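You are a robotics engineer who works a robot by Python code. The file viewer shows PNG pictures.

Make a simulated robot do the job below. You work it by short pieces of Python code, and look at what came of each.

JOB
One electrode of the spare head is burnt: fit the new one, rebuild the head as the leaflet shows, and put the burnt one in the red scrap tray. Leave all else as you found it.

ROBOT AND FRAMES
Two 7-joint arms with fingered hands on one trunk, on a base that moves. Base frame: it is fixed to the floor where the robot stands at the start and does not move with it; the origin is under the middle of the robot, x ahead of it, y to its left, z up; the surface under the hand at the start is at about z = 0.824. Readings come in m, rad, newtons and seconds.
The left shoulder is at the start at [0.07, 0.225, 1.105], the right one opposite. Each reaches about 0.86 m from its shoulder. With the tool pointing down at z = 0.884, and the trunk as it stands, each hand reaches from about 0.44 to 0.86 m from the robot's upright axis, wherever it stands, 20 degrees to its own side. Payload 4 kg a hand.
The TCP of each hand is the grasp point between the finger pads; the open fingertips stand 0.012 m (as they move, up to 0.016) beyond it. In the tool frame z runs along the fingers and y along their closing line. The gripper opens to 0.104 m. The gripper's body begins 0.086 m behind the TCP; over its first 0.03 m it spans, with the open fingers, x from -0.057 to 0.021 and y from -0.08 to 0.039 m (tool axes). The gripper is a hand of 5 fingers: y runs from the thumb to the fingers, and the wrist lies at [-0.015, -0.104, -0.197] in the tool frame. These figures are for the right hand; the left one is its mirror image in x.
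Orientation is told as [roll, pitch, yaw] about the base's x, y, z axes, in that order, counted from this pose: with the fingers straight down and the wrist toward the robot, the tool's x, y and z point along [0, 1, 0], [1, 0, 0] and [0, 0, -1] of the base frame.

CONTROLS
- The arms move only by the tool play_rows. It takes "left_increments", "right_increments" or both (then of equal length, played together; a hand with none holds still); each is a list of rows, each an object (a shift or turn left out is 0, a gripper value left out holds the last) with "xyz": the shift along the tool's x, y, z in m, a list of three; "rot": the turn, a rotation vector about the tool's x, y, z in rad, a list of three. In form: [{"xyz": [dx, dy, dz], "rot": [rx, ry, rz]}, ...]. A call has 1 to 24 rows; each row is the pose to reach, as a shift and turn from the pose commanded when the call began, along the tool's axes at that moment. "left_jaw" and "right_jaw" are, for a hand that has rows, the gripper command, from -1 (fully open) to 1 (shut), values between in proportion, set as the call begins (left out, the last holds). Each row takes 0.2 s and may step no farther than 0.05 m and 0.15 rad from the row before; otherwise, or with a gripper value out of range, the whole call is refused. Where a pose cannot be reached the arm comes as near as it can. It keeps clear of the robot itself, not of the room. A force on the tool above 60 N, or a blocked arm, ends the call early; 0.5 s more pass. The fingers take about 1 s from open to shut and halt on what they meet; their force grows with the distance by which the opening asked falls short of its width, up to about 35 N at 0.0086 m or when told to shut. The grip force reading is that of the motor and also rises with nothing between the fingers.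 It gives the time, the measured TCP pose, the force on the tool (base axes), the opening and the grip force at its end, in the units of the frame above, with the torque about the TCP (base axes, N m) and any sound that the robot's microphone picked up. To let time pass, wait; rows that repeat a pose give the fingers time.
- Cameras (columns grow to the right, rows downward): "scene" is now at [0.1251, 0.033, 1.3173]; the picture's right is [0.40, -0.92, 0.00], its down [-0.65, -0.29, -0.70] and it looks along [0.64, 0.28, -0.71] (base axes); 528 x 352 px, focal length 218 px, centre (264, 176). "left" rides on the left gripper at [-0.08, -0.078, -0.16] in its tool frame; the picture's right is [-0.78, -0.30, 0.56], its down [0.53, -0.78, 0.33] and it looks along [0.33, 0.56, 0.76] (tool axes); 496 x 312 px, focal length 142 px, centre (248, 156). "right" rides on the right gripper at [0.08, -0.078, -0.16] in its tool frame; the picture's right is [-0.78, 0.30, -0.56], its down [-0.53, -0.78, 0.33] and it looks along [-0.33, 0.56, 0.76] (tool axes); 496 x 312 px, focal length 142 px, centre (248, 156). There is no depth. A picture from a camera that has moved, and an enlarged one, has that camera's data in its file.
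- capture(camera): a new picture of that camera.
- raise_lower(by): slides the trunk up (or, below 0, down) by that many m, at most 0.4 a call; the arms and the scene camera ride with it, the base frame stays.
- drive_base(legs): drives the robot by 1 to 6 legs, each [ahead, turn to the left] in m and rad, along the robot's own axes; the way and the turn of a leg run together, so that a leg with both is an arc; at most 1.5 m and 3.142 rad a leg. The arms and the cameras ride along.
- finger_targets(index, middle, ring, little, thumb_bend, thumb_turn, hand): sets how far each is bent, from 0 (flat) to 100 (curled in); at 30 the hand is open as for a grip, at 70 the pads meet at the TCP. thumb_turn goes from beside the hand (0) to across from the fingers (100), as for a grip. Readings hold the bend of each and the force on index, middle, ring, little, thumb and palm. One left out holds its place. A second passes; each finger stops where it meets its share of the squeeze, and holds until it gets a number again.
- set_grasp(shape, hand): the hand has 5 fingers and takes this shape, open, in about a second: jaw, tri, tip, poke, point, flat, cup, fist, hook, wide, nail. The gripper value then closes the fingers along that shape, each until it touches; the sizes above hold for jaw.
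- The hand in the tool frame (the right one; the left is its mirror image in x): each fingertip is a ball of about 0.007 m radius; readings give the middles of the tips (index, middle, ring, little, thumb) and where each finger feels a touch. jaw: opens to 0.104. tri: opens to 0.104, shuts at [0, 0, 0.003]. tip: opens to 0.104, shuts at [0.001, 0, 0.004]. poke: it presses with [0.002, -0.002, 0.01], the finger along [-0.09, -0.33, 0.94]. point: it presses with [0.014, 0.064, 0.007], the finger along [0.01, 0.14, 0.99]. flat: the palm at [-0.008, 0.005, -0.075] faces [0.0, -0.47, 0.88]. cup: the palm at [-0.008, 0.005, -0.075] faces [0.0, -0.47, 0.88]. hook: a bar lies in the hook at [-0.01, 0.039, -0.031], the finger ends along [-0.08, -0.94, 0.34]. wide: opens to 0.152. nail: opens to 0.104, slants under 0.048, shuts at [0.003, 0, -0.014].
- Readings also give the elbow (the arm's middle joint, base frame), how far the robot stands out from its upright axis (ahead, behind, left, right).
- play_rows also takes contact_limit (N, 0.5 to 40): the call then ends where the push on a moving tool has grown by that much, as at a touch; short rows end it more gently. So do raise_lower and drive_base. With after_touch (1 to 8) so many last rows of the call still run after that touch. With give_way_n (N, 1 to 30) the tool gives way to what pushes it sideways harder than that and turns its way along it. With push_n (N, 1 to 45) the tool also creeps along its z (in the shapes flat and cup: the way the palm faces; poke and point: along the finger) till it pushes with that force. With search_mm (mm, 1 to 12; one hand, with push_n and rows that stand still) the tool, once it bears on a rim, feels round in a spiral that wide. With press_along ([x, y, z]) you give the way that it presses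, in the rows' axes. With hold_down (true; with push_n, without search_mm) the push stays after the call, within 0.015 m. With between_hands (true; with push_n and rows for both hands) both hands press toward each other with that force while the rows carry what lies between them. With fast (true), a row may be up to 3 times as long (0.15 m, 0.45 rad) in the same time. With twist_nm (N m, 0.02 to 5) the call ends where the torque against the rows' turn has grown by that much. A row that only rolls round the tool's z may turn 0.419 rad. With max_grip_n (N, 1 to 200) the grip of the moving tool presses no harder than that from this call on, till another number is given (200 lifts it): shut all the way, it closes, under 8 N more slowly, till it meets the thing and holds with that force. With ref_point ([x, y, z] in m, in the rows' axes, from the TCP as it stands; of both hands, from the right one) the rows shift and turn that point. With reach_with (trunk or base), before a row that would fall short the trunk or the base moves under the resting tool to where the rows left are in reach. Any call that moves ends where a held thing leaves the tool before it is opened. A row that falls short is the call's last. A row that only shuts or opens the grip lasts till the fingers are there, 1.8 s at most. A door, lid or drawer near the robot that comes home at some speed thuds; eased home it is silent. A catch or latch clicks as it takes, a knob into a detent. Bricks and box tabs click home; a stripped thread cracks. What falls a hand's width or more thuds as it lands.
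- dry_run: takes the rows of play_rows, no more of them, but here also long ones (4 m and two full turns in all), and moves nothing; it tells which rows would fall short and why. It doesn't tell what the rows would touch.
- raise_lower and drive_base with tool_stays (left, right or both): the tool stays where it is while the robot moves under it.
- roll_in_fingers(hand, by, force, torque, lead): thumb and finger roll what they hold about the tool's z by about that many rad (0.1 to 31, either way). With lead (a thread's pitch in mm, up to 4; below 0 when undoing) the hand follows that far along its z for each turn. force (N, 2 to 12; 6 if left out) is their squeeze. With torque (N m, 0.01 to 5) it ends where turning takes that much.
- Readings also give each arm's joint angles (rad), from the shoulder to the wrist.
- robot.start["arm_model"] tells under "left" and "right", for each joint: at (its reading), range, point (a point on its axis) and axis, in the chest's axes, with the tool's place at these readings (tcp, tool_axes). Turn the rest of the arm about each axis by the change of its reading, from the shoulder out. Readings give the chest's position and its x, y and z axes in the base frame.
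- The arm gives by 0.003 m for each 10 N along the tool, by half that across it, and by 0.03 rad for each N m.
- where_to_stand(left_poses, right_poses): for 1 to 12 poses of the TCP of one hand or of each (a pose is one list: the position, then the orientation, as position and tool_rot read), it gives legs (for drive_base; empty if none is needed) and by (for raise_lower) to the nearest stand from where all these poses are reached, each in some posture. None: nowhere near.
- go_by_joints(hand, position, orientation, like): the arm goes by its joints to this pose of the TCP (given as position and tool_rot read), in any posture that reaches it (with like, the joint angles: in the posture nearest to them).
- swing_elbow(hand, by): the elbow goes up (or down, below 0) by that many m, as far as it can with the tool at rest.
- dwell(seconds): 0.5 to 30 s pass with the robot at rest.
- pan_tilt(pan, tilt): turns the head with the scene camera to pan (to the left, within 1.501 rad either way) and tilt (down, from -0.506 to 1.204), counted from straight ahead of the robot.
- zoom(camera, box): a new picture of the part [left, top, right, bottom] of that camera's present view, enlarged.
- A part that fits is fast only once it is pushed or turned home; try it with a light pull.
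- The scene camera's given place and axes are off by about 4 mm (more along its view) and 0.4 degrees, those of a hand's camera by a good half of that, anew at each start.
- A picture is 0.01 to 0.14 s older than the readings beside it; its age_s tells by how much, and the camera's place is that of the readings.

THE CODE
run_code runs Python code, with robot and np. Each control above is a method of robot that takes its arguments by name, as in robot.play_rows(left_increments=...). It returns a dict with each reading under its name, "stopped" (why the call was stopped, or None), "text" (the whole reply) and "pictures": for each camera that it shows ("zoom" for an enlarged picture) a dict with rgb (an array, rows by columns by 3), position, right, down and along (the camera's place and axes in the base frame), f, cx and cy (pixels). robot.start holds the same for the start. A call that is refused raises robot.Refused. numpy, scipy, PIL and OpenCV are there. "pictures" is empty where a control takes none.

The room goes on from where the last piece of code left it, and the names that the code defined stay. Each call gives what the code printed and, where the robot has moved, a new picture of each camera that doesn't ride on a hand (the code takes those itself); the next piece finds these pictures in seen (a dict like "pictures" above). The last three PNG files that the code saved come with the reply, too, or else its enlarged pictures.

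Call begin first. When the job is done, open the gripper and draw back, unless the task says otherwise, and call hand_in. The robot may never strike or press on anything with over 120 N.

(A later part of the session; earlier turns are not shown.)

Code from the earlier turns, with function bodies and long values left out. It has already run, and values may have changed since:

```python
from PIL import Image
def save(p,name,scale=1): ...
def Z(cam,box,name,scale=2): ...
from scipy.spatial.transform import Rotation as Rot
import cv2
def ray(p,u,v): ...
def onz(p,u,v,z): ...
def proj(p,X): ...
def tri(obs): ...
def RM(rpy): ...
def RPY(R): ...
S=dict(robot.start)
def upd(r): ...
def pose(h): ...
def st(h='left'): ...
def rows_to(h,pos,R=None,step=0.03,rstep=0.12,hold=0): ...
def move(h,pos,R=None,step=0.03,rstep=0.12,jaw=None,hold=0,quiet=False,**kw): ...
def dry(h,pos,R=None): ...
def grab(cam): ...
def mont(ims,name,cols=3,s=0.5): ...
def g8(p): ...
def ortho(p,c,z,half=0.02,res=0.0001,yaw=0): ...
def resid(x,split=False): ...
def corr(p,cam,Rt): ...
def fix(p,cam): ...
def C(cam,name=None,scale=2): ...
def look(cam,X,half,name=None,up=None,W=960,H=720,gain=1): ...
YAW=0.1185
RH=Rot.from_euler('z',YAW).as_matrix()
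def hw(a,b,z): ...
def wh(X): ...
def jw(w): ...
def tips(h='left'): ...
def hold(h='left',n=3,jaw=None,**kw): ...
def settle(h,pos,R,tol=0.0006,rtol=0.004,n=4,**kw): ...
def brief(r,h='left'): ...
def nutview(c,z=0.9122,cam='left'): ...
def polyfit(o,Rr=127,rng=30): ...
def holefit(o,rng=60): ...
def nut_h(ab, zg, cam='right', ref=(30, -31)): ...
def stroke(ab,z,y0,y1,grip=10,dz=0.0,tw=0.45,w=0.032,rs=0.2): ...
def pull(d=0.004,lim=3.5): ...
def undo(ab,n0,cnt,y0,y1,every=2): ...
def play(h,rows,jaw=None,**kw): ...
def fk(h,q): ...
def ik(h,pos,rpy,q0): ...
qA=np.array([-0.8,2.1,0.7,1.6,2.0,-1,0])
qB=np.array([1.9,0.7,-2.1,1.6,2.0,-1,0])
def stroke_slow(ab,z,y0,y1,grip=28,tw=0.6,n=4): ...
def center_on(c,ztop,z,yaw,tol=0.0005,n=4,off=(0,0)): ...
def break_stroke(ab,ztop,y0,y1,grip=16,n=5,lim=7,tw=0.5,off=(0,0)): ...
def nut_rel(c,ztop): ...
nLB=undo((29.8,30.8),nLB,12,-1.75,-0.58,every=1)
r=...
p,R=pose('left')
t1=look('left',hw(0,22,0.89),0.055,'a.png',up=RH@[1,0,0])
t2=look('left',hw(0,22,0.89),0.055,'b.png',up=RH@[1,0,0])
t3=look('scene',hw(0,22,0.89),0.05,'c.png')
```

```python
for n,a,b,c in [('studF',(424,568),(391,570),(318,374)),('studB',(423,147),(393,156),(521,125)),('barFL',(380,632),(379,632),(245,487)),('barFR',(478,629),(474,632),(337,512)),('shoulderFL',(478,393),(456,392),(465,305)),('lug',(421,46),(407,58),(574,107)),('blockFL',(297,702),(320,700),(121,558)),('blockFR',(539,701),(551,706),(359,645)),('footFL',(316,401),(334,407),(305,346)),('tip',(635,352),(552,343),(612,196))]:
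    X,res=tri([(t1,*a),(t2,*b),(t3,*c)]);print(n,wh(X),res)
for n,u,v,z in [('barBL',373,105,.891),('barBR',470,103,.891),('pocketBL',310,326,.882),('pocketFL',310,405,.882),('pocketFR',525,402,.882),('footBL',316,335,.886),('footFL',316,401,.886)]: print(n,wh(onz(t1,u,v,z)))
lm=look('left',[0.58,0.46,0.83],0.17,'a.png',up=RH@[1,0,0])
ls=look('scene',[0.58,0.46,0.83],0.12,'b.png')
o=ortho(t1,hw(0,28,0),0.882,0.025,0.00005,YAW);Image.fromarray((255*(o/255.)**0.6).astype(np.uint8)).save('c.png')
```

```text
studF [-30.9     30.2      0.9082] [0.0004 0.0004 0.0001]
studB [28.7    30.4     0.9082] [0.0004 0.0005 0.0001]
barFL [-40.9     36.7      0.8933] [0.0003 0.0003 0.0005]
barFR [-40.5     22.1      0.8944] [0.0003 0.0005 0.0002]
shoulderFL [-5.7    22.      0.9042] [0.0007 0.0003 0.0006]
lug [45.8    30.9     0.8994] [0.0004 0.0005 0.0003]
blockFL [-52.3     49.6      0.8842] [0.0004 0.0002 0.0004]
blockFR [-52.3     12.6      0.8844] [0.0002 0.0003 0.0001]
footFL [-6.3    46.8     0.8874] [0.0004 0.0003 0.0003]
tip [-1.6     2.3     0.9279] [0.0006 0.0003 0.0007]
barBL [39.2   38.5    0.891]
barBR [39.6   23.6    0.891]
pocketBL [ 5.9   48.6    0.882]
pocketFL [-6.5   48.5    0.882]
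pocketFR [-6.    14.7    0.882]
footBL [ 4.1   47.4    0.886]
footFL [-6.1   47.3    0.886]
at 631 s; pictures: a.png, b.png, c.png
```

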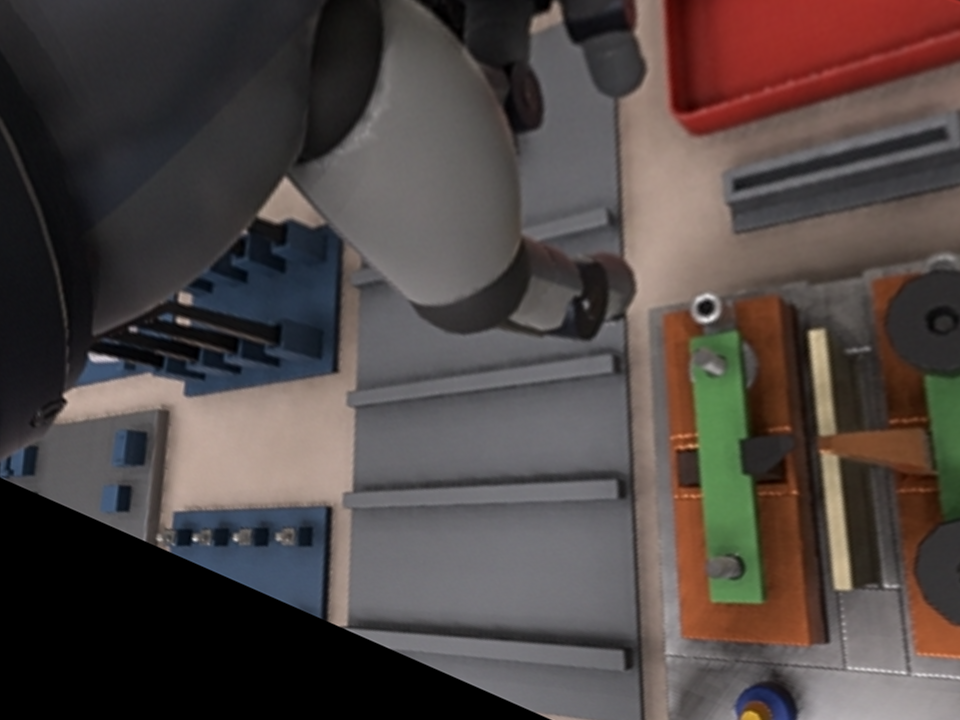

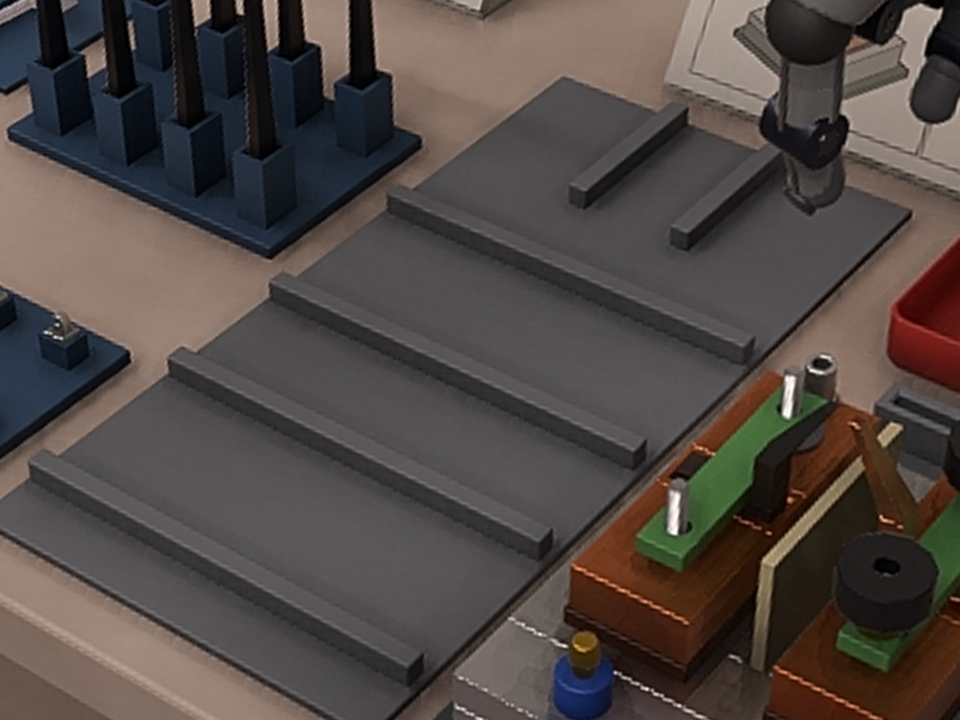

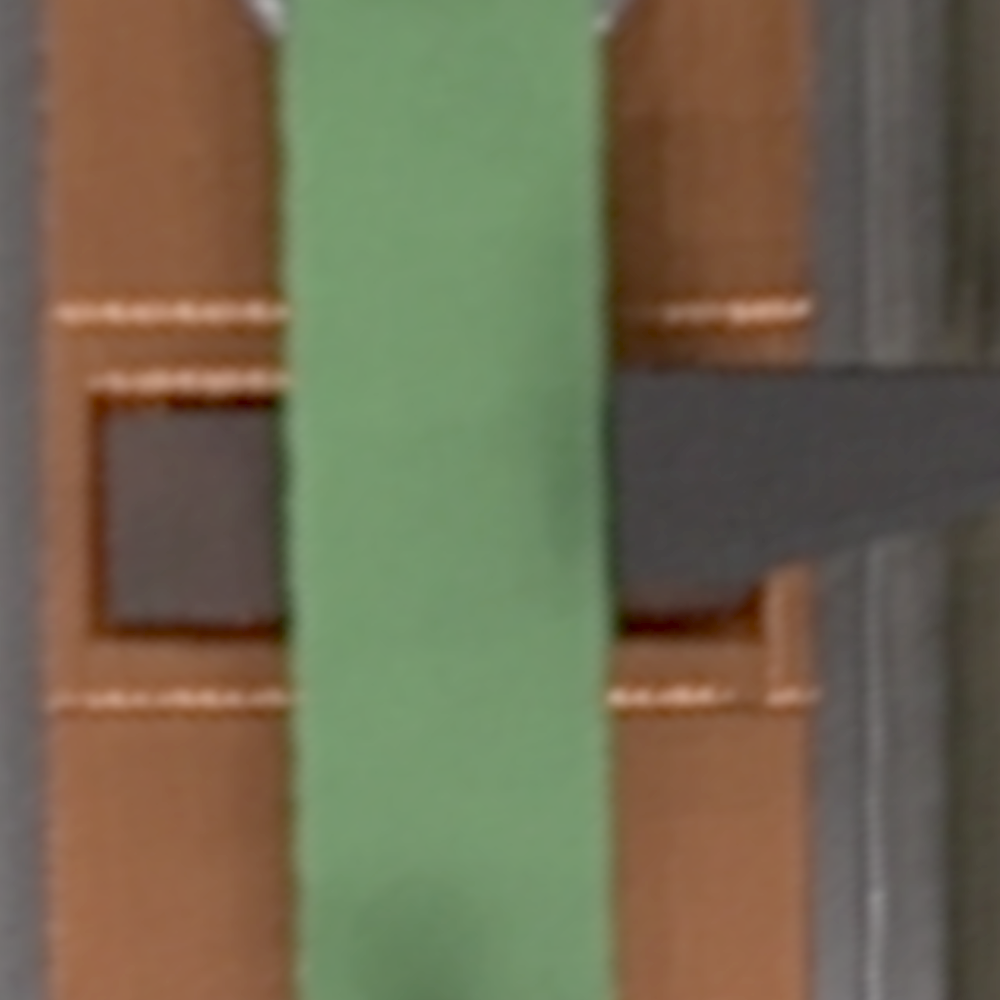

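```python
for n,a,b,c in [('divFL',(624,602),(603,607),(497,513)),('divFR',(650,602),(628,606),(521,518)),('divBL',(620,127),(596,123),(722,212))]:
    X,res=tri([(t1,*a),(t2,*b),(t3,*c)]);print(n,wh(X),res)
for n,u,v in [('r1',415,658),('r2',545,535),('r3',640,445),('r4',747,341)]: print(n,wh(onz(ls,u,v,0.833)))
for q0 in(qA,qB):
    for y in (1.2,1.69):
        q,e,m,el=ik('left',hw(-18,31,0.893),[0,0,y],q0);print(y,q.round(2),round(e,3),round(m,2),el.round(2))
Tp=np.array([0.47,0.27,1.10]);u=Tp-C('scene')['position'];u/=np.linalg.norm(u);y=np.cross(u,[0,0,1]);y/=np.linalg.norm(y);Rs=np.array([u,y,np.cross(u,y)]).T
print(RPY(Rs),dry('left',Tp,Rs).split('\n')[0])
move('left',[0.55,0.33,1.05],[0,0,-0.5]);move('left',Tp,Rs,hold=1)
def profile(res=0.0002,cam='scene'):
    p,R=pose('left');v=look(cam,p-R[:,2]*0.025,0.06)
    yy,zz=np.meshgrid(np.arange(-0.05,0.05,res),np.arange(-0.06,0.02,res))
    X=p+yy[...,None]*R[:,1]+zz[...,None]*R[:,2]-v['position']
    al=X@v['along'];U=v['cx']+v['f']*(X@v['right'])/al;V=v['cy']+v['f']*(X@v['down'])/al
    o=cv2.remap(v['rgb'],U.astype(np.float32),V.astype(np.float32),cv2.INTER_LINEAR);o=(255*(o/255.)**0.7).astype(np.uint8)
    for k in range(0,500,50): o[:,k]=o[:,k]//2+np.array([0,100,0],np.uint8)
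    for k in range(0,400,50): o[k]=o[k]//2+np.array([0,100,0],np.uint8)
    T=S['left_fingertips']
    for t in(T[0],T[4]): cv2.circle(o,(int((t[1]+.05)/res),int((t[2]+.06)/res)),35,(255,0,0),1)
    print(S['left_gripper_width'],S['left_bend'],T[0],T[4])
    return o
ims=[]
for w in(0.034,0.02,0.013):
    hold('left',3,jw(w));ims.append(profile())
upd(robot.finger_targets(hand='left',index=55,thumb_bend=70));ims.append(profile())
mont(ims,'a.png',2,1.2)
```

```text
divFL [-36.1      1.1      0.8999] [0.0003 0.0004 0.0004]
divFR [-36.      -2.5      0.9005] [0.0002 0.0003 0.0003]
divBL [33.7     1.5     0.8999] [0.0003 0.0005 0.0003]
r1 [-65.3    93.2     0.833]
r2 [-0.8   93.1    0.833]
r3 [51.4   93.     0.833]
r4 [117.2    93.7     0.833]
1.2 [-0.98  2.43  0.69  1.93  1.34 -1.42  2.33] 0.0 0.13 [0.29 0.43 1.25]
1.69 [-1.05  2.54  0.74  1.72  1.61 -1.58  2.62] 0.0 0.02 [0.32 0.4  1.24]
1.2 [ 1.8   0.89 -1.94  1.93  1.12 -1.74  2.22] 0.0 0.27 [0.29 0.47 1.16]
1.69 [ 1.9   0.72 -2.11  1.72  1.45 -1.79  2.61] 0.0 0.22 [0.32 0.43 1.19]
[-0.5009  0.     -0.9672] every row is in reach
t 632.0 left pos [0.5512, 0.33, 1.0494] rot [0.005, -0.001, -0.499] F [0.1, -0.4, 0.1] M [0.01, 0.0, 0.01] w 0.0413 g 0.1 ff [0.0, 0.1, 0.0, 0.0, 0.0, 0.0] stop None
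t 633.8 left pos [0.4676, 0.2703, 1.0998] rot [-0.512, 0.0, -0.967] F [-0.2, 0.2, 0.0] M [-0.01, 0.02, 0.0] w 0.0413 g 0.0 ff [0.0, 0.0, 0.1, 0.1, 0.0, 0.0] stop None
0.0305 [56.0, 93.0, 95.0, 96.0, 58.0, 100.0] [-0.0005, 0.0235, 0.0041] [0.0, -0.0251, 0.0025]
0.0188 [62.0, 93.0, 95.0, 96.0, 63.0, 100.0] [0.0001, 0.0172, 0.0037] [0.0001, -0.0166, 0.0026]
0.0109 [64.0, 93.0, 95.0, 96.0, 66.0, 100.0] [-0.0012, 0.0134, 0.0038] [-0.0005, -0.0142, 0.0027]
0.0198 [55.0, 93.0, 95.0, 96.0, 72.0, 100.0] [-0.0058, 0.0259, 0.0046] [-0.0012, -0.0085, 0.0028]
at 638 s; pictures: scene, a.png
```

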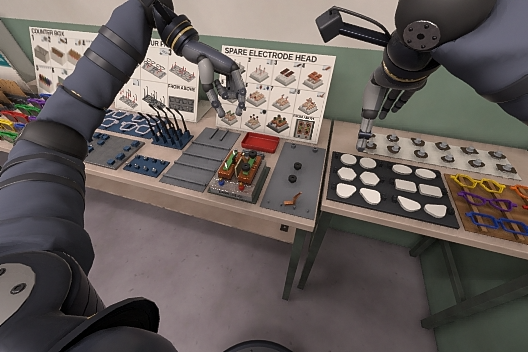

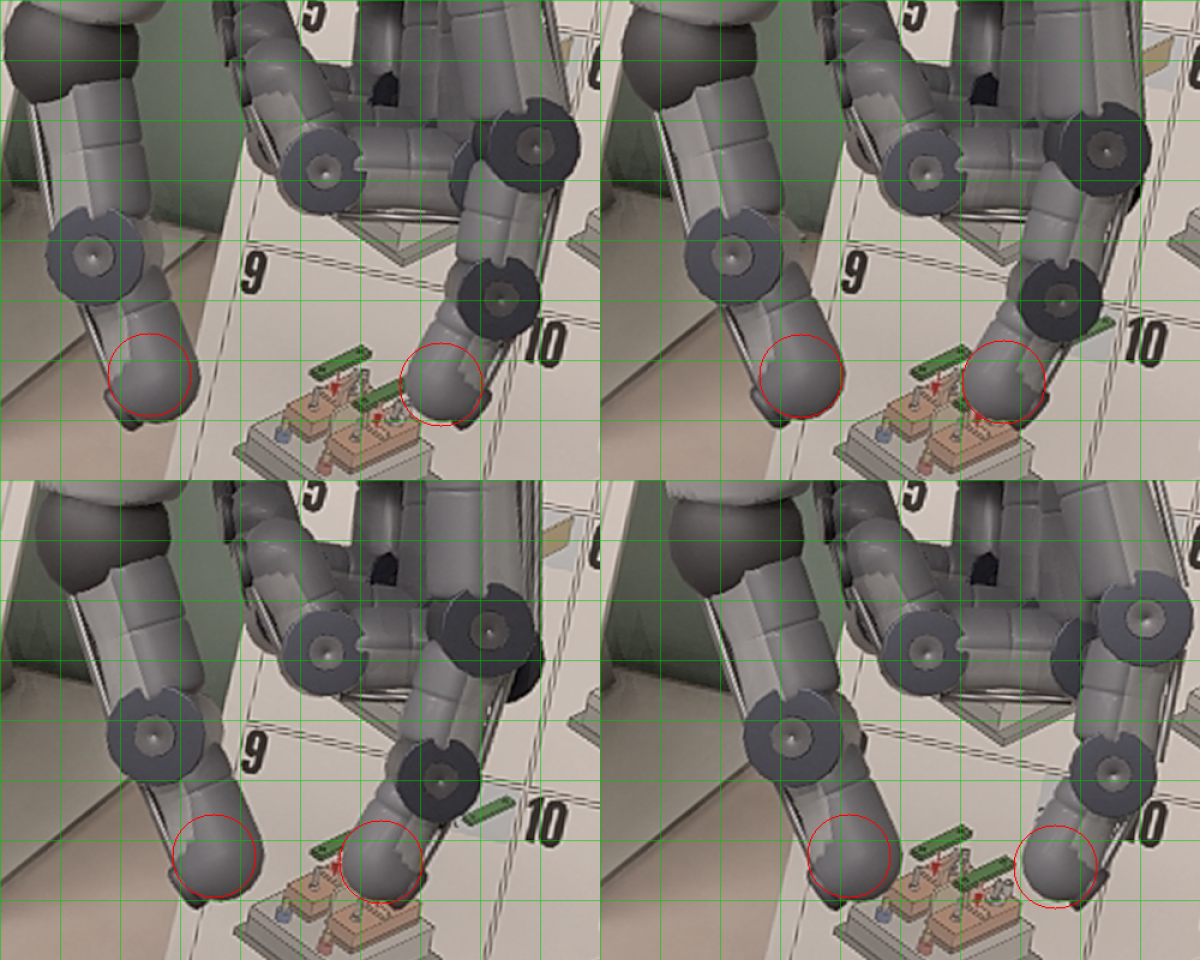

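```python
upd(robot.set_grasp(shape='tip',hand='left'))
RB_=[0,0,YAW+np.pi/2]
move('left',[0.53,0.33,1.02],[0,0,0.0],jaw=jw(0.02),hold=1);print(S['left_joint angles'])
print(dry('left',hw(-19,31,0.97),RB_))
r=move('left',hw(-19,31,0.97),RB_,hold=1,rstep=0.1);print(S['left_joint angles'],S['left_elbow'])
print(dry('left',hw(-19,31,0.89),RB_).split('\n')[0]);print(dry('left',hw(-52,125,0.838),RB_).split('\n')[0])
move('left',hw(-19,31,0.925),RB_,hold=1,step=0.01)
print(S['left_fingertips'],S['left_joint angles'])
a=look('scene',hw(-19,25,0.905),0.04,'a.png');b=look('left',hw(-19,25,0.905),0.04,'b.png',up=[0,0,1])
```

```text
t 641.6 left pos [0.5287, 0.3307, 1.0223] rot [0.002, -0.006, 0.0] F [0.6, 0.5, -0.6] M [0.03, -0.01, 0.02] w 0.0185 g 0.0 ff [0.1, 0.1, 0.0, 0.1, 0.0, 0.0] stop None
[1.325, 1.199, -0.935, 1.97, 1.215, -1.484, 0.689]
every row is in reach
left fingertips at the last pose, as now bent (base frame): [[0.518, 0.336, 0.965], [0.511, 0.315, 1.016], [0.496, 0.31, 1.025], [0.485, 0.308, 1.031], [0.522, 0.303, 0.966]]
t 645.5 left pos [0.5196, 0.3199, 0.9695] rot [-0.003, -0.001, 1.694] F [0.6, 0.0, -0.8] M [0.0, 0.04, 0.03] w 0.0186 g 0.0 ff [0.0, 0.0, 0.0, 0.1, 0.0, 0.0] stop None
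[1.92, 0.775, -1.892, 1.714, 1.445, -2.009, 2.52] [0.3054, 0.4447, 1.1944]
every row is in reach
every row is in reach
t 646.8 left pos [0.5189, 0.3211, 0.9252] rot [0.008, 0.001, 1.686] F [-0.9, 0.9, -0.4] M [0.03, -0.03, 0.0] w 0.0186 g 0.0 ff [0.0, 0.0, 0.0, 0.0, 0.0, 0.0] stop None
[[-0.0003, 0.0157, 0.0042], [0.0085, -0.0038, -0.0471], [0.0252, -0.007, -0.0559], [0.0368, -0.0083, -0.0619], [0.0002, -0.0177, 0.0031]] [1.929, 0.752, -2.047, 1.73, 1.459, -1.864, 2.562]
at 647 s; pictures: scene, a.png, b.png
```

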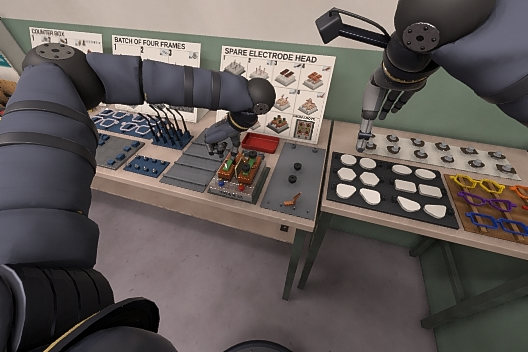

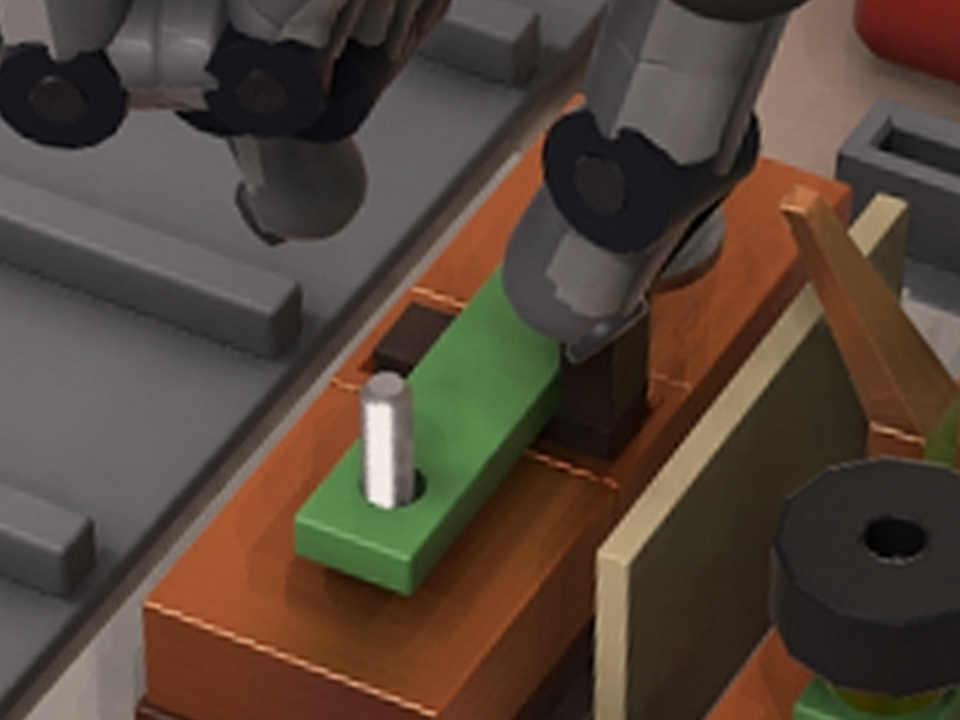

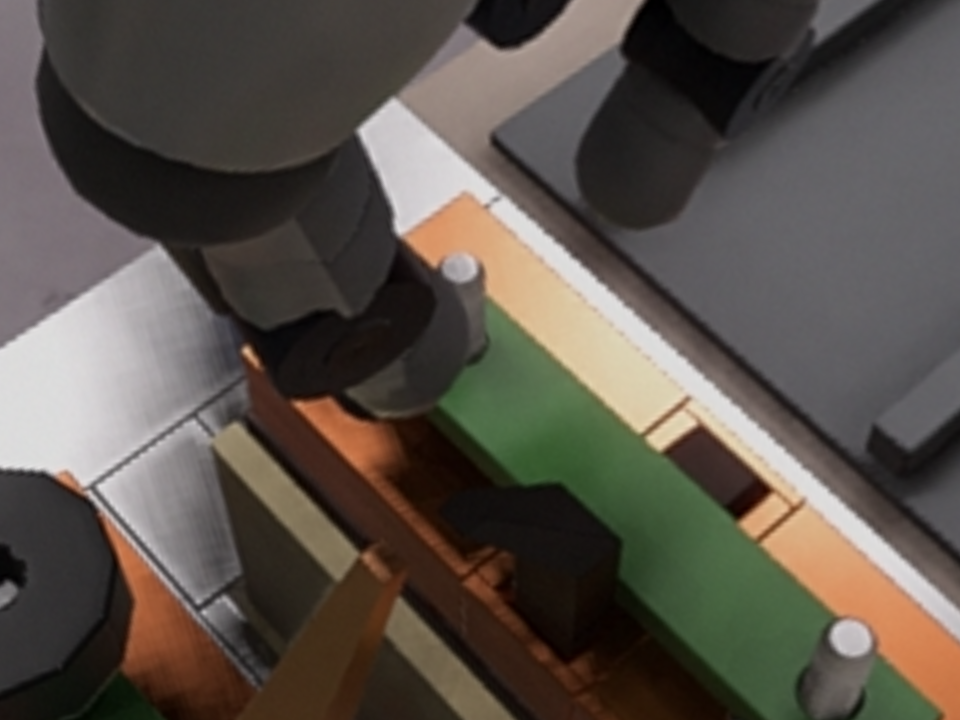

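```python
print(wh(onz(b,460,268,0.9075)),wh(onz(b,851,635,0.9075)),wh(pose('left')[0]))
print([ (wh(tri([(a,387,385),(b,460,268)])[0]),tri([(a,387,385),(b,460,268)])[1])])
# small tilt so that the thumb stands as low as the index
RBt=RM(RB_)@Rot.from_rotvec([-0.03,0,0]).as_matrix()
T=np.array(S['left_fingertips'])[[0,4]];print((T@RBt.T))
move('left',hw(-19,31.5,0.908),RBt,hold=1,step=0.006,contact_limit=3)
print([wh(t) for t in tips()[[0,4]]])
a=look('scene',hw(-19,25,0.897),0.03,'a.png');b=look('left',hw(-10,25,0.897),0.04,'b.png',up=[0,0,1])
```

```text
[-28.5     30.3      0.9075] [31.2    30.6     0.9075] [-18.1     31.1      0.9252]
[(array([-29.1   ,  31.    ,   0.9064]), array([0.0002, 0.0002]))]
[[-0.0016  0.0157 -0.0037]
 [ 0.0019 -0.0175 -0.0036]]
t 648.2 left pos [0.518, 0.3213, 0.9075] rot [-0.002, -0.027, 1.694] F [0.2, -1.2, -0.2] M [-0.01, -0.01, -0.03] w 0.0186 g 0.0 ff [0.0, 0.0, 0.0, 0.0, 0.0, 0.0] stop None
[array([-18.7   ,  47.2   ,   0.9037]), array([-19.    ,  13.7   ,   0.9039])]
at 648 s; pictures: scene, a.png, b.png
```

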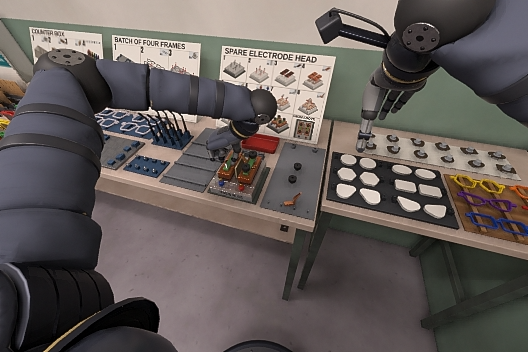

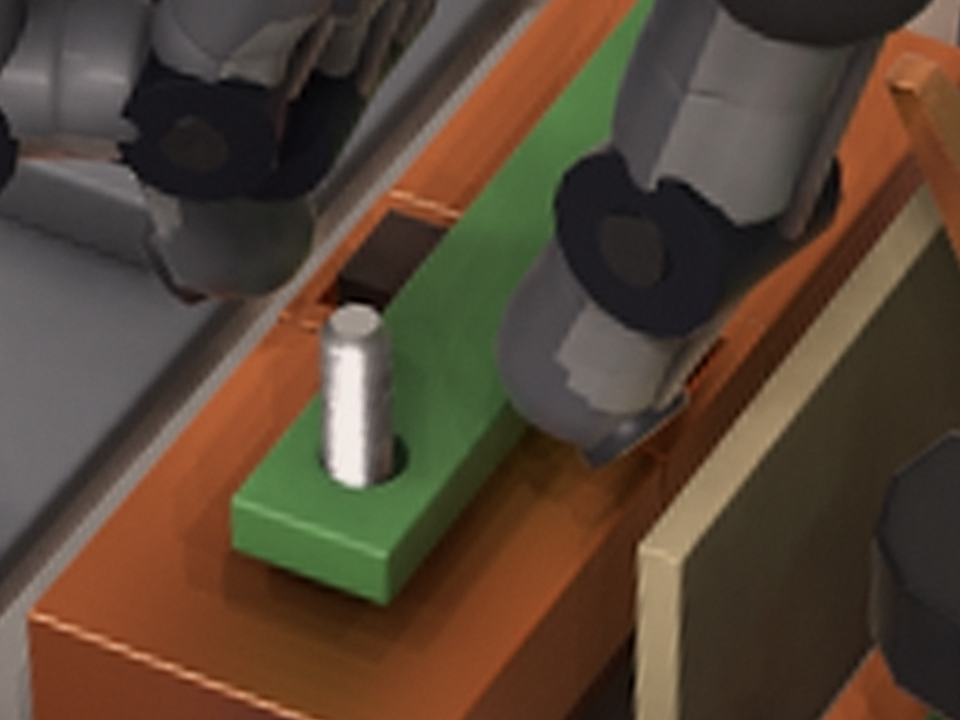

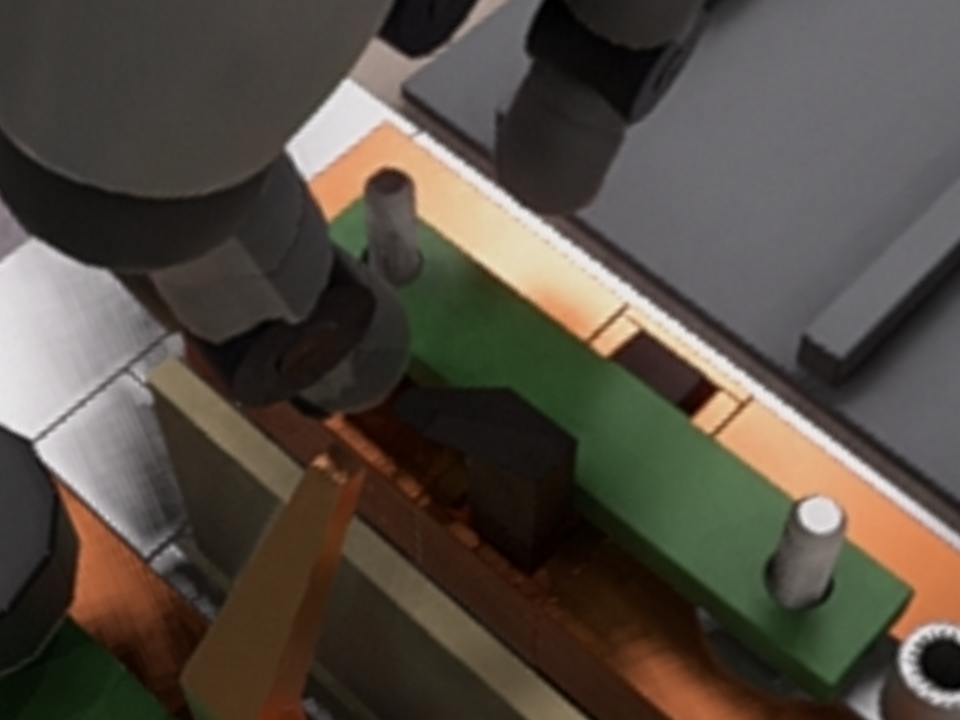

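```python
print(wh(onz(b,390,183,0.907)),wh(onz(b,819,514,0.907)))
r=move('left',hw(-17.5,31.7,0.890),RBt,step=0.0015,contact_limit=3);brief(r)
print([wh(t) for t in tips()[[0,4]]])
a=look('scene',hw(-19,25,0.892),0.03,'a.png');b=look('left',hw(-10,25,0.892),0.04,'b.png',up=[0,0,1],gain=1.3)
```

```text
[-29.     30.4     0.907] [31.1   30.5    0.907]
t 651.1 left pos [0.5189, 0.3215, 0.8933] rot [0.0, -0.03, 1.69] F [-0.7, 0.2, 0.5] M [0.03, 0.0, 0.04] w 0.0197 g 0.1 ff [0.0, 0.0, 0.0, 0.0, 0.0, 0.1] stop stopped in row 12 (left hand): the force on the tool changed by as much as was asked; the commanded pose now lies on the row's line, as far along as the tool got
time: 651.1
left_position: [0.5189, 0.3215, 0.8933]
left_tool_rot: [0.0, -0.03, 1.69]
left_wrist_force: [-0.7, 0.2, 0.5]
left_moment: [0.03, 0.0, 0.04]
left_gripper_width: 0.0197
left_grip_force: 0.1
left_finger forces: [0.0, 0.0, 0.0, 0.0, 0.0, 0.1]
left_fingertips: [[-0.0003, 0.0157, 0.0042], [0.0085, -0.0038, -0.0471], [0.0252, -0.007, -0.0559], [0.0368, -0.0083, -0.0619], [0.0002, -0.0177, 0.0031]]
left joints allow a turn about the tool's z of: [5.236, -0.524]
stopped in row 12 (left hand): the force on the tool changed by as much as was asked; the commanded pose now lies on the row's line, as far along as the tool got
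[array([-17.7   ,  47.3   ,   0.8896]), array([-18.2   ,  13.9   ,   0.8897])]
at 651 s; pictures: scene, a.png, b.png
```

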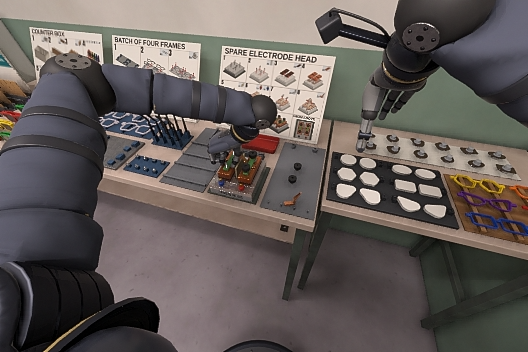

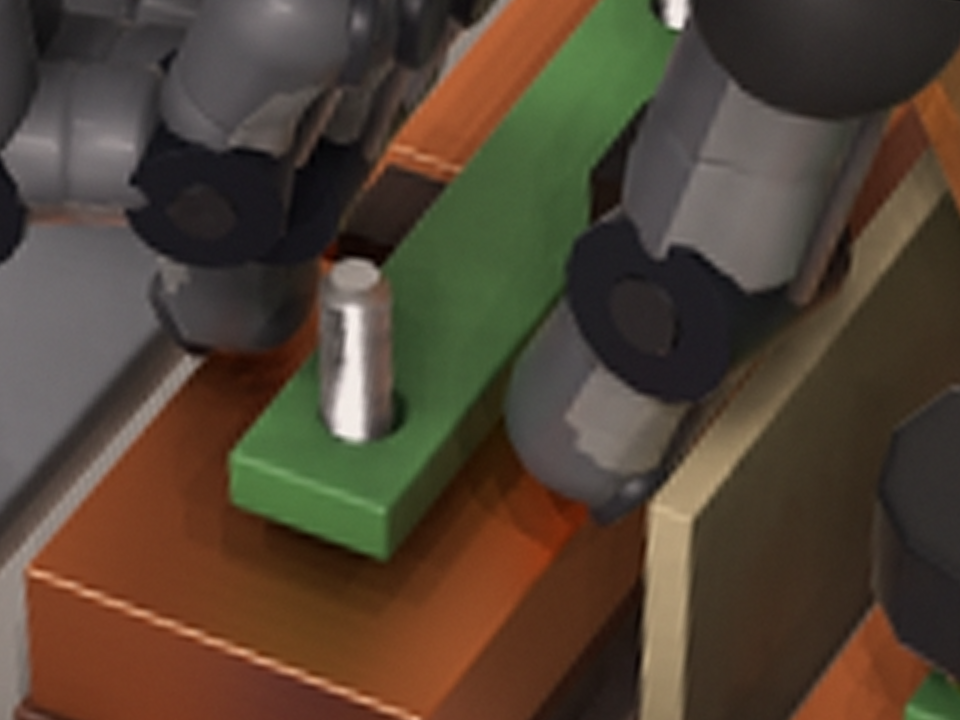

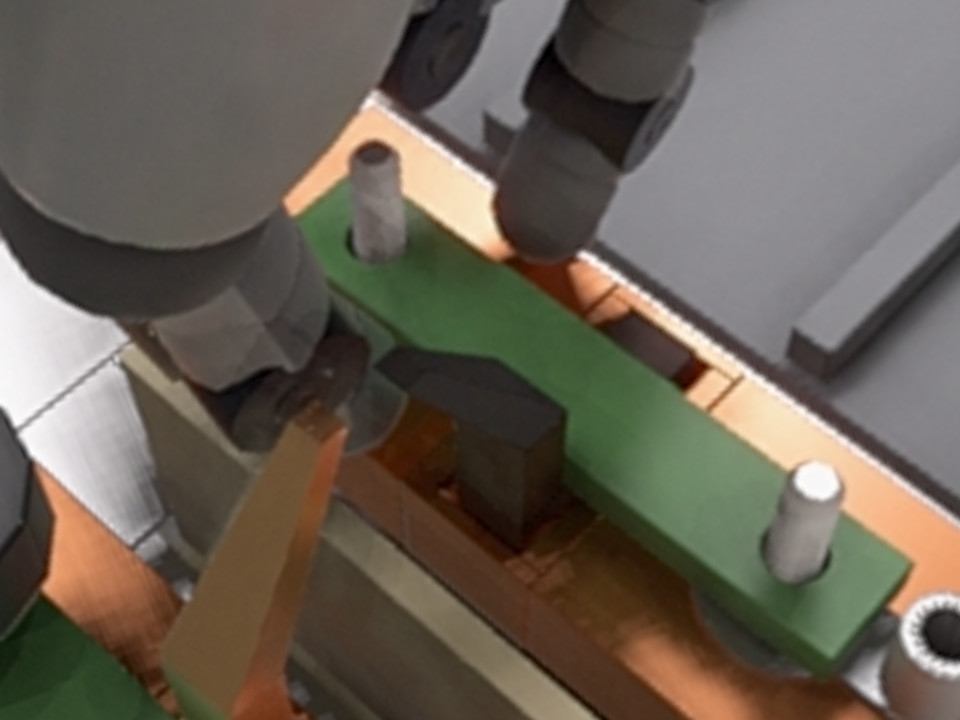

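```python
r=hold('left',7,1,max_grip_n=10);brief(r)
def up(d,step=0.002,lim=4,dxy=(0,0)):
    n=int(np.ceil(abs(d)/step));R=pose('left')[1]
    r=play('left',[{'xyz':(R.T@np.array([dxy[0],dxy[1],d])*k/n).tolist()} for k in range(1,n+1)],contact_limit=lim)
    print('at',wh(pose('left')[0]),'F',S['left_wrist_force'],'w',S['left_gripper_width'],S.get('left_touch'),r['stopped']);return r
BARG=pose('left')
r=up(0.006)
a=look('scene',hw(-10,25,0.897),0.04,'a.png');b=look('left',hw(-5,25,0.897),0.04,'b.png',up=[0,0,1],gain=1.3)
```

```text
time: 653.4
left_position: [0.519, 0.3214, 0.8938]
left_tool_rot: [-0.002, -0.03, 1.69]
left_wrist_force: [0.8, -0.2, 1.0]
left_mean force: [0.03, -0.22, 1.31]
left_moment: [-0.05, 0.01, -0.01]
left_gripper_width: 0.011
left_grip_force: 9.8
left_finger forces: [9.3, 0.1, 0.0, 0.0, 10.9, 0.1]
left_fingertips: [[-0.0014, 0.0109, 0.0043], [0.0074, -0.0023, -0.0582], [0.0242, -0.0065, -0.0653], [0.036, -0.0061, -0.0701], [-0.0002, -0.0149, 0.0027]]
left_touch: [[-0.0013, 0.0063, 0.0038], -, -, -, [-0.0004, -0.0093, 0.0043]]
left joints allow a turn about the tool's z of: [5.236, -0.524]
at [-18.9     32.5      0.9005] F [-0.1, 0.1, -1.1] w 0.0106 [[-0.0004, 0.0062, 0.0035], None, None, None, [0.0001, -0.0093, 0.0036]] None
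at 654 s; pictures: scene, a.png, b.png
```

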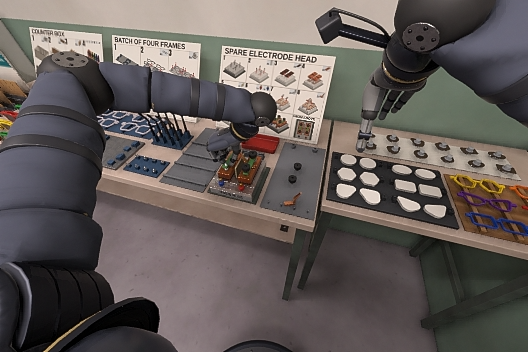

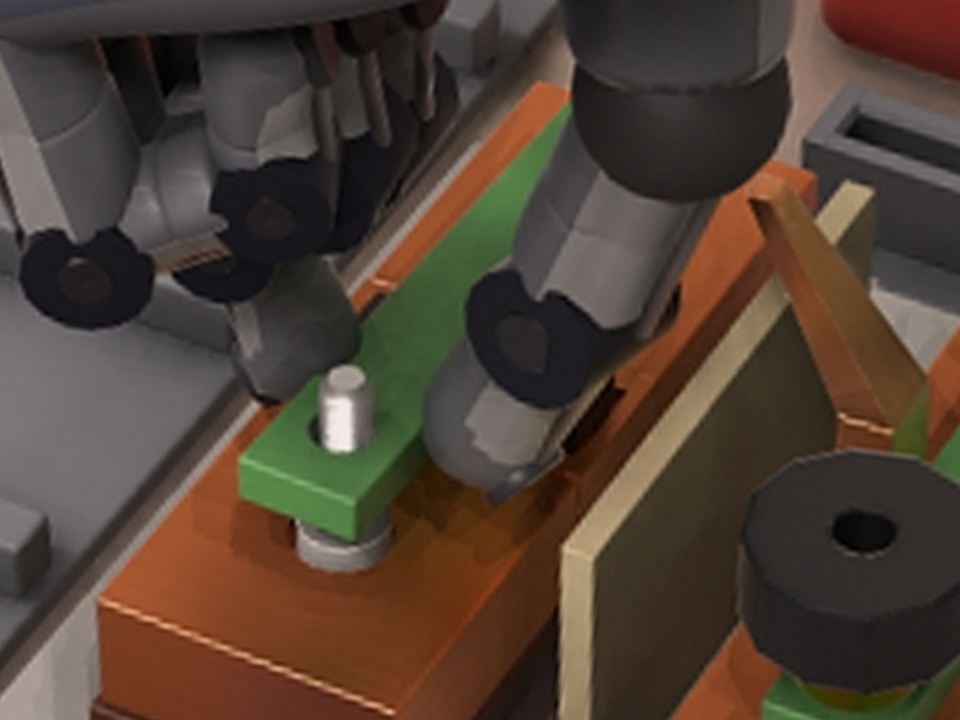

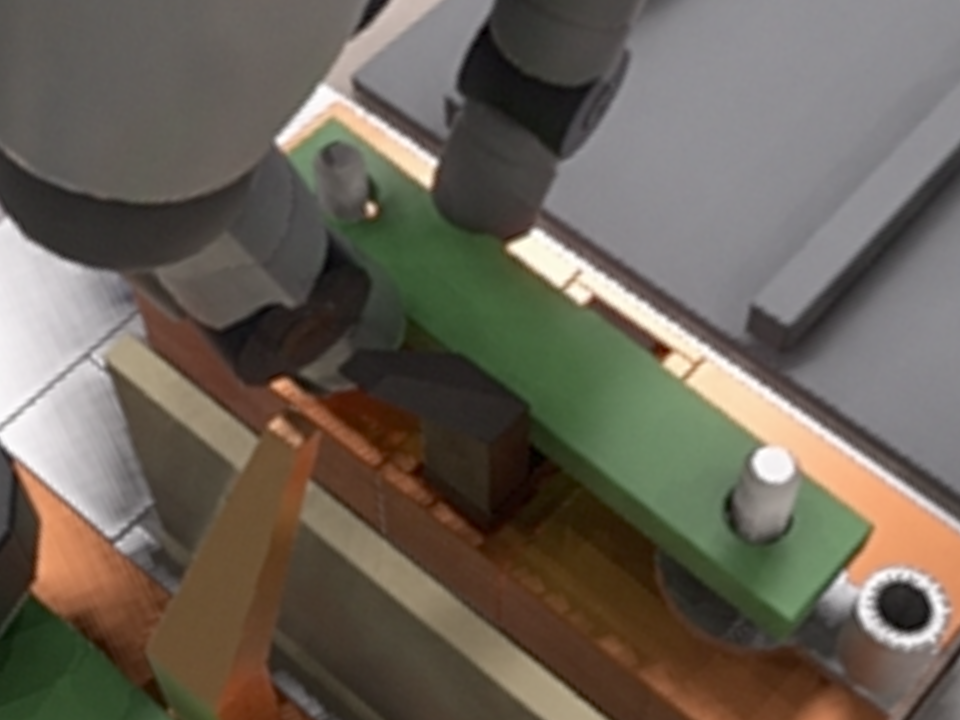

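```python
r=up(0.007,dxy=(0,-0.0004))
a=look('left',hw(-5,25,0.9),0.04,'a.png',up=[0,0,1],gain=1.3)
if not r['stopped']:
    r=up(0.016)
b=look('left',hw(-5,25,0.91),0.045,'b.png',up=[0,0,1],gain=1.3);c=look('scene',hw(-5,25,0.905),0.045,'c.png')
BARV=b;BARP=pose('left')
```

```text
at [-18.6     31.8      0.9056] F [-0.6, -0.2, 0.1] w 0.0106 [[-0.0014, 0.0061, 0.0041], None, None, None, [-0.0006, -0.0087, 0.0028]] None
at [-19.      30.9      0.9218] F [0.6, 0.5, -0.1] w 0.0105 [[-0.0021, 0.0064, 0.0042], None, None, None, [0.0, -0.0087, 0.0035]] None
at 657 s; pictures: scene, a.png, b.png, c.png
```

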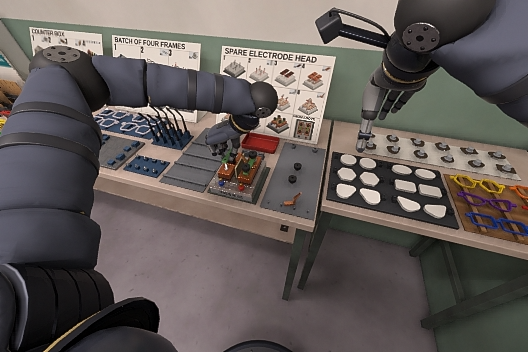

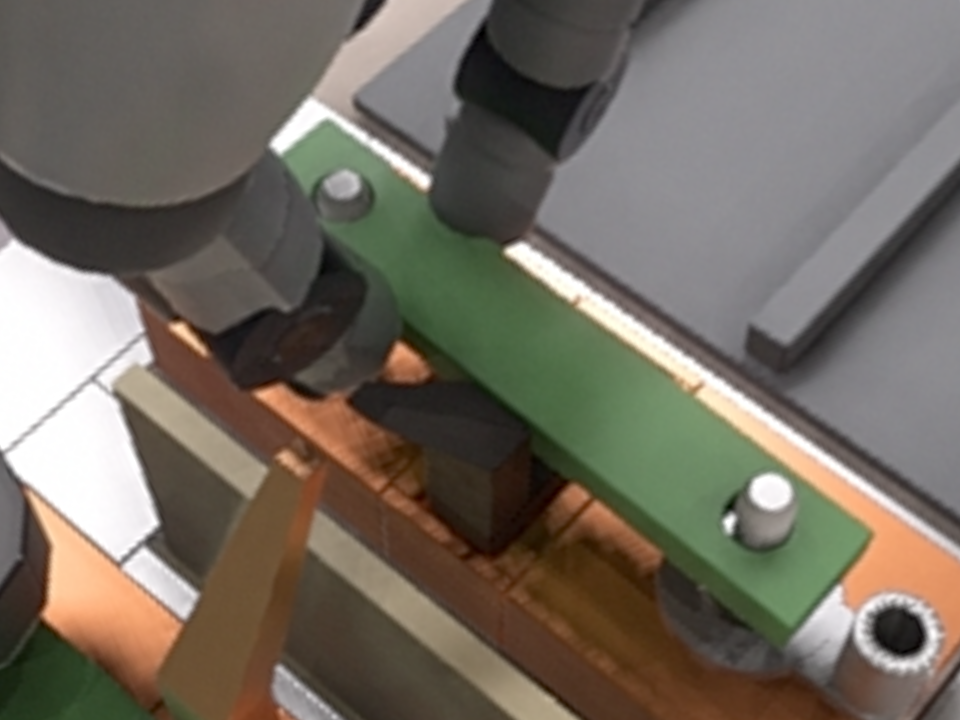

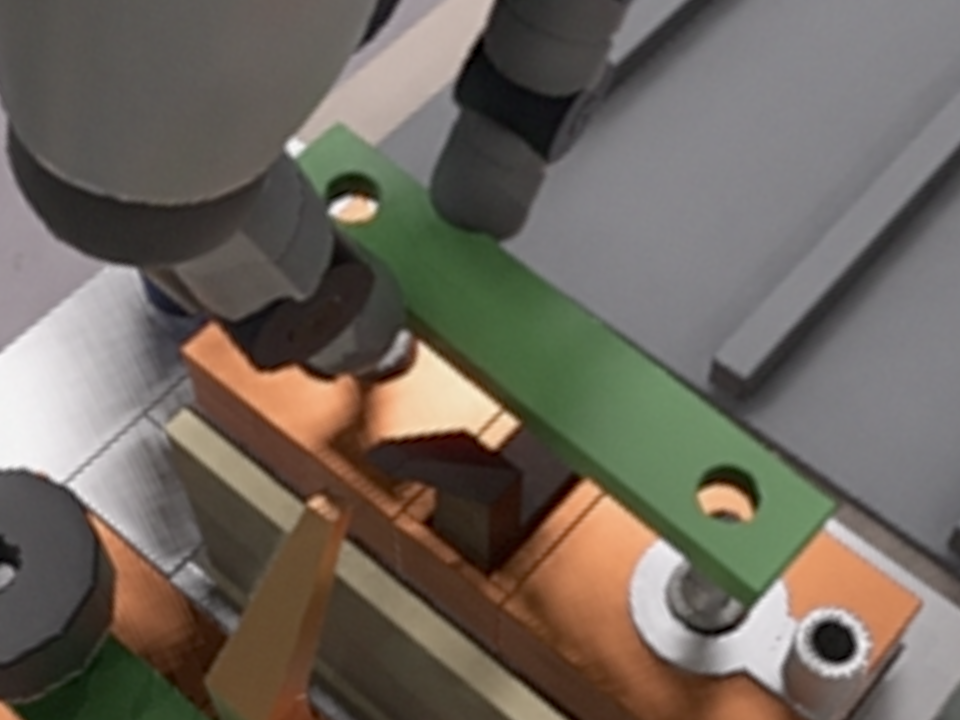

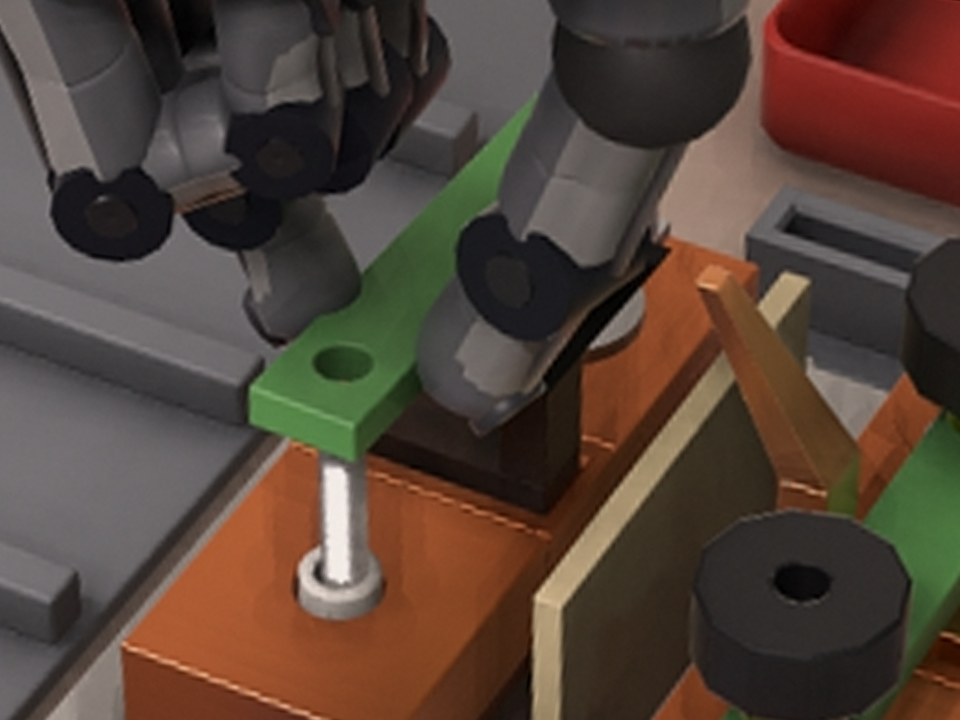

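```python
Rb=BARG[1]
move('left',hw(-19,31,0.935),Rb,step=0.006)
move('left',hw(-51,135,0.935),Rb,step=0.015)
move('left',hw(-51,135,0.86),Rb,step=0.012,hold=1,contact_limit=4);print(S['left_joint angles'])
a=look('scene',hw(-35,135,0.84),0.06,'a.png');b=look('left',hw(-35,135,0.84),0.06,'b.png',up=[0,0,1],gain=1.3)
```

```text
t 658.6 left pos [0.5183, 0.3202, 0.9355] rot [0.0, -0.03, 1.69] F [-0.3, 0.9, 0.8] M [0.02, -0.03, -0.03] w 0.0105 g 9.6 ff [9.0, 0.1, 0.0, 0.0, 9.1, 0.1] stop None
t 660.7 left pos [0.4752, 0.4229, 0.9354] rot [0.0, -0.029, 1.69] F [-0.9, 0.5, -0.5] M [0.04, 0.0, -0.01] w 0.0105 g 9.7 ff [9.0, 0.0, 0.0, 0.0, 9.0, 0.1] stop None
t 664.1 left pos [0.4731, 0.4193, 0.8587] rot [-0.008, -0.031, 1.688] F [0.0, 0.4, 0.2] M [0.0, 0.0, 0.0] w 0.0112 g 9.9 ff [10.0, 0.1, 0.0, 0.1, 9.8, 0.0] stop None
[1.93, 1.005, -2.244, 1.869, 1.244, -1.716, 2.531]
at 664 s; pictures: scene, a.png, b.png
```

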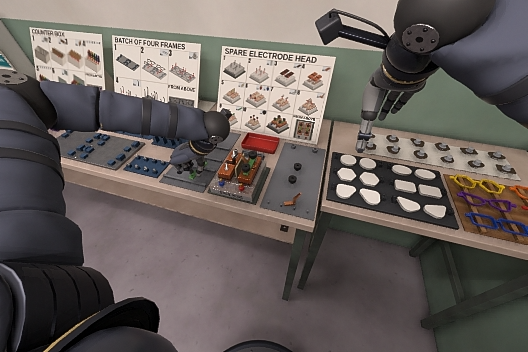

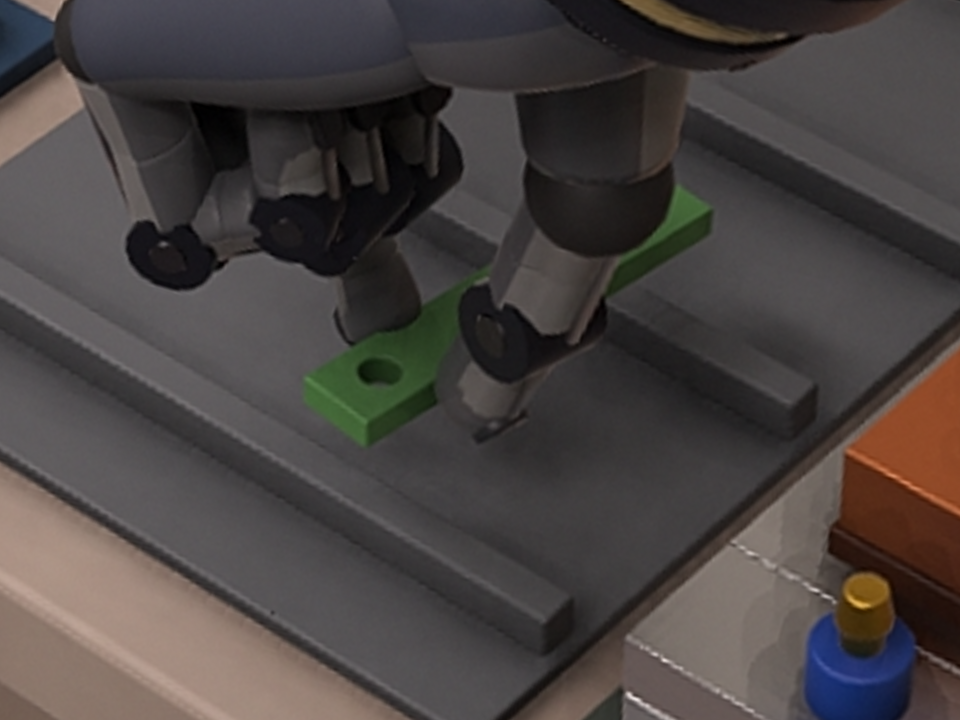

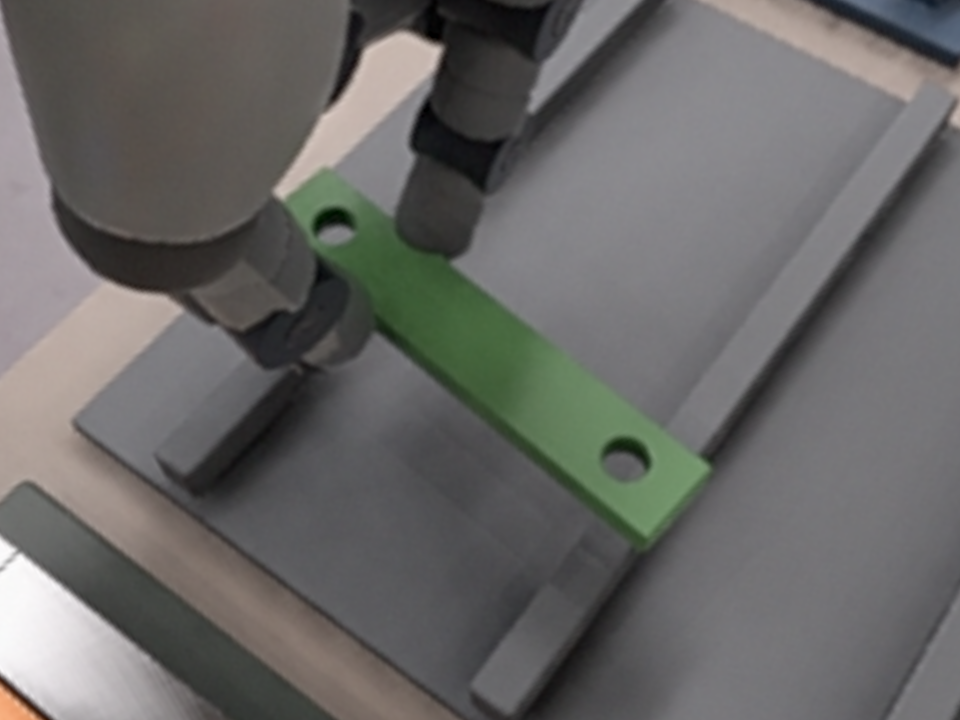

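```python
for n,pa,pb in [('r1 front',(544,623),(155,455)),('r1 back',(573,599),(188,476)),('r2 front',(794,404),(472,689)),('r2 back',(816,384),(511,712)),('bar FL',(304,379),(328,168)),('bar hole F',(380,371),(334,226)),('bar BR',(712,209),(647,541)),('bar BL',(678,186),(713,466))]:
    X,res=tri([(a,*pa),(b,*pb)]);print(n,wh(X),res)
print(wh(pose('left')[0]))
```

```text
r1 front [-69.9    91.9     0.833] [0.0004 0.0004]
r1 back [-62.7    92.1     0.833] [0.0001 0.0001]
r2 front [-4.2    91.9     0.8337] [0.0004 0.0004]
r2 back [ 2.4    92.5     0.8332] [0.0002 0.0002]
bar FL [-71.1    141.4      0.8574] [0. 0.]
bar hole F [-62.3   132.7     0.858] [0.0002 0.0002]
bar BR [  6.7    118.7      0.8545] [0.0004 0.0004]
bar BL [  8.7    130.7      0.8544] [0.0028 0.0028]
[-51.9    134.       0.8587]
at 664 s; pictures: none, as the robot has not moved
```

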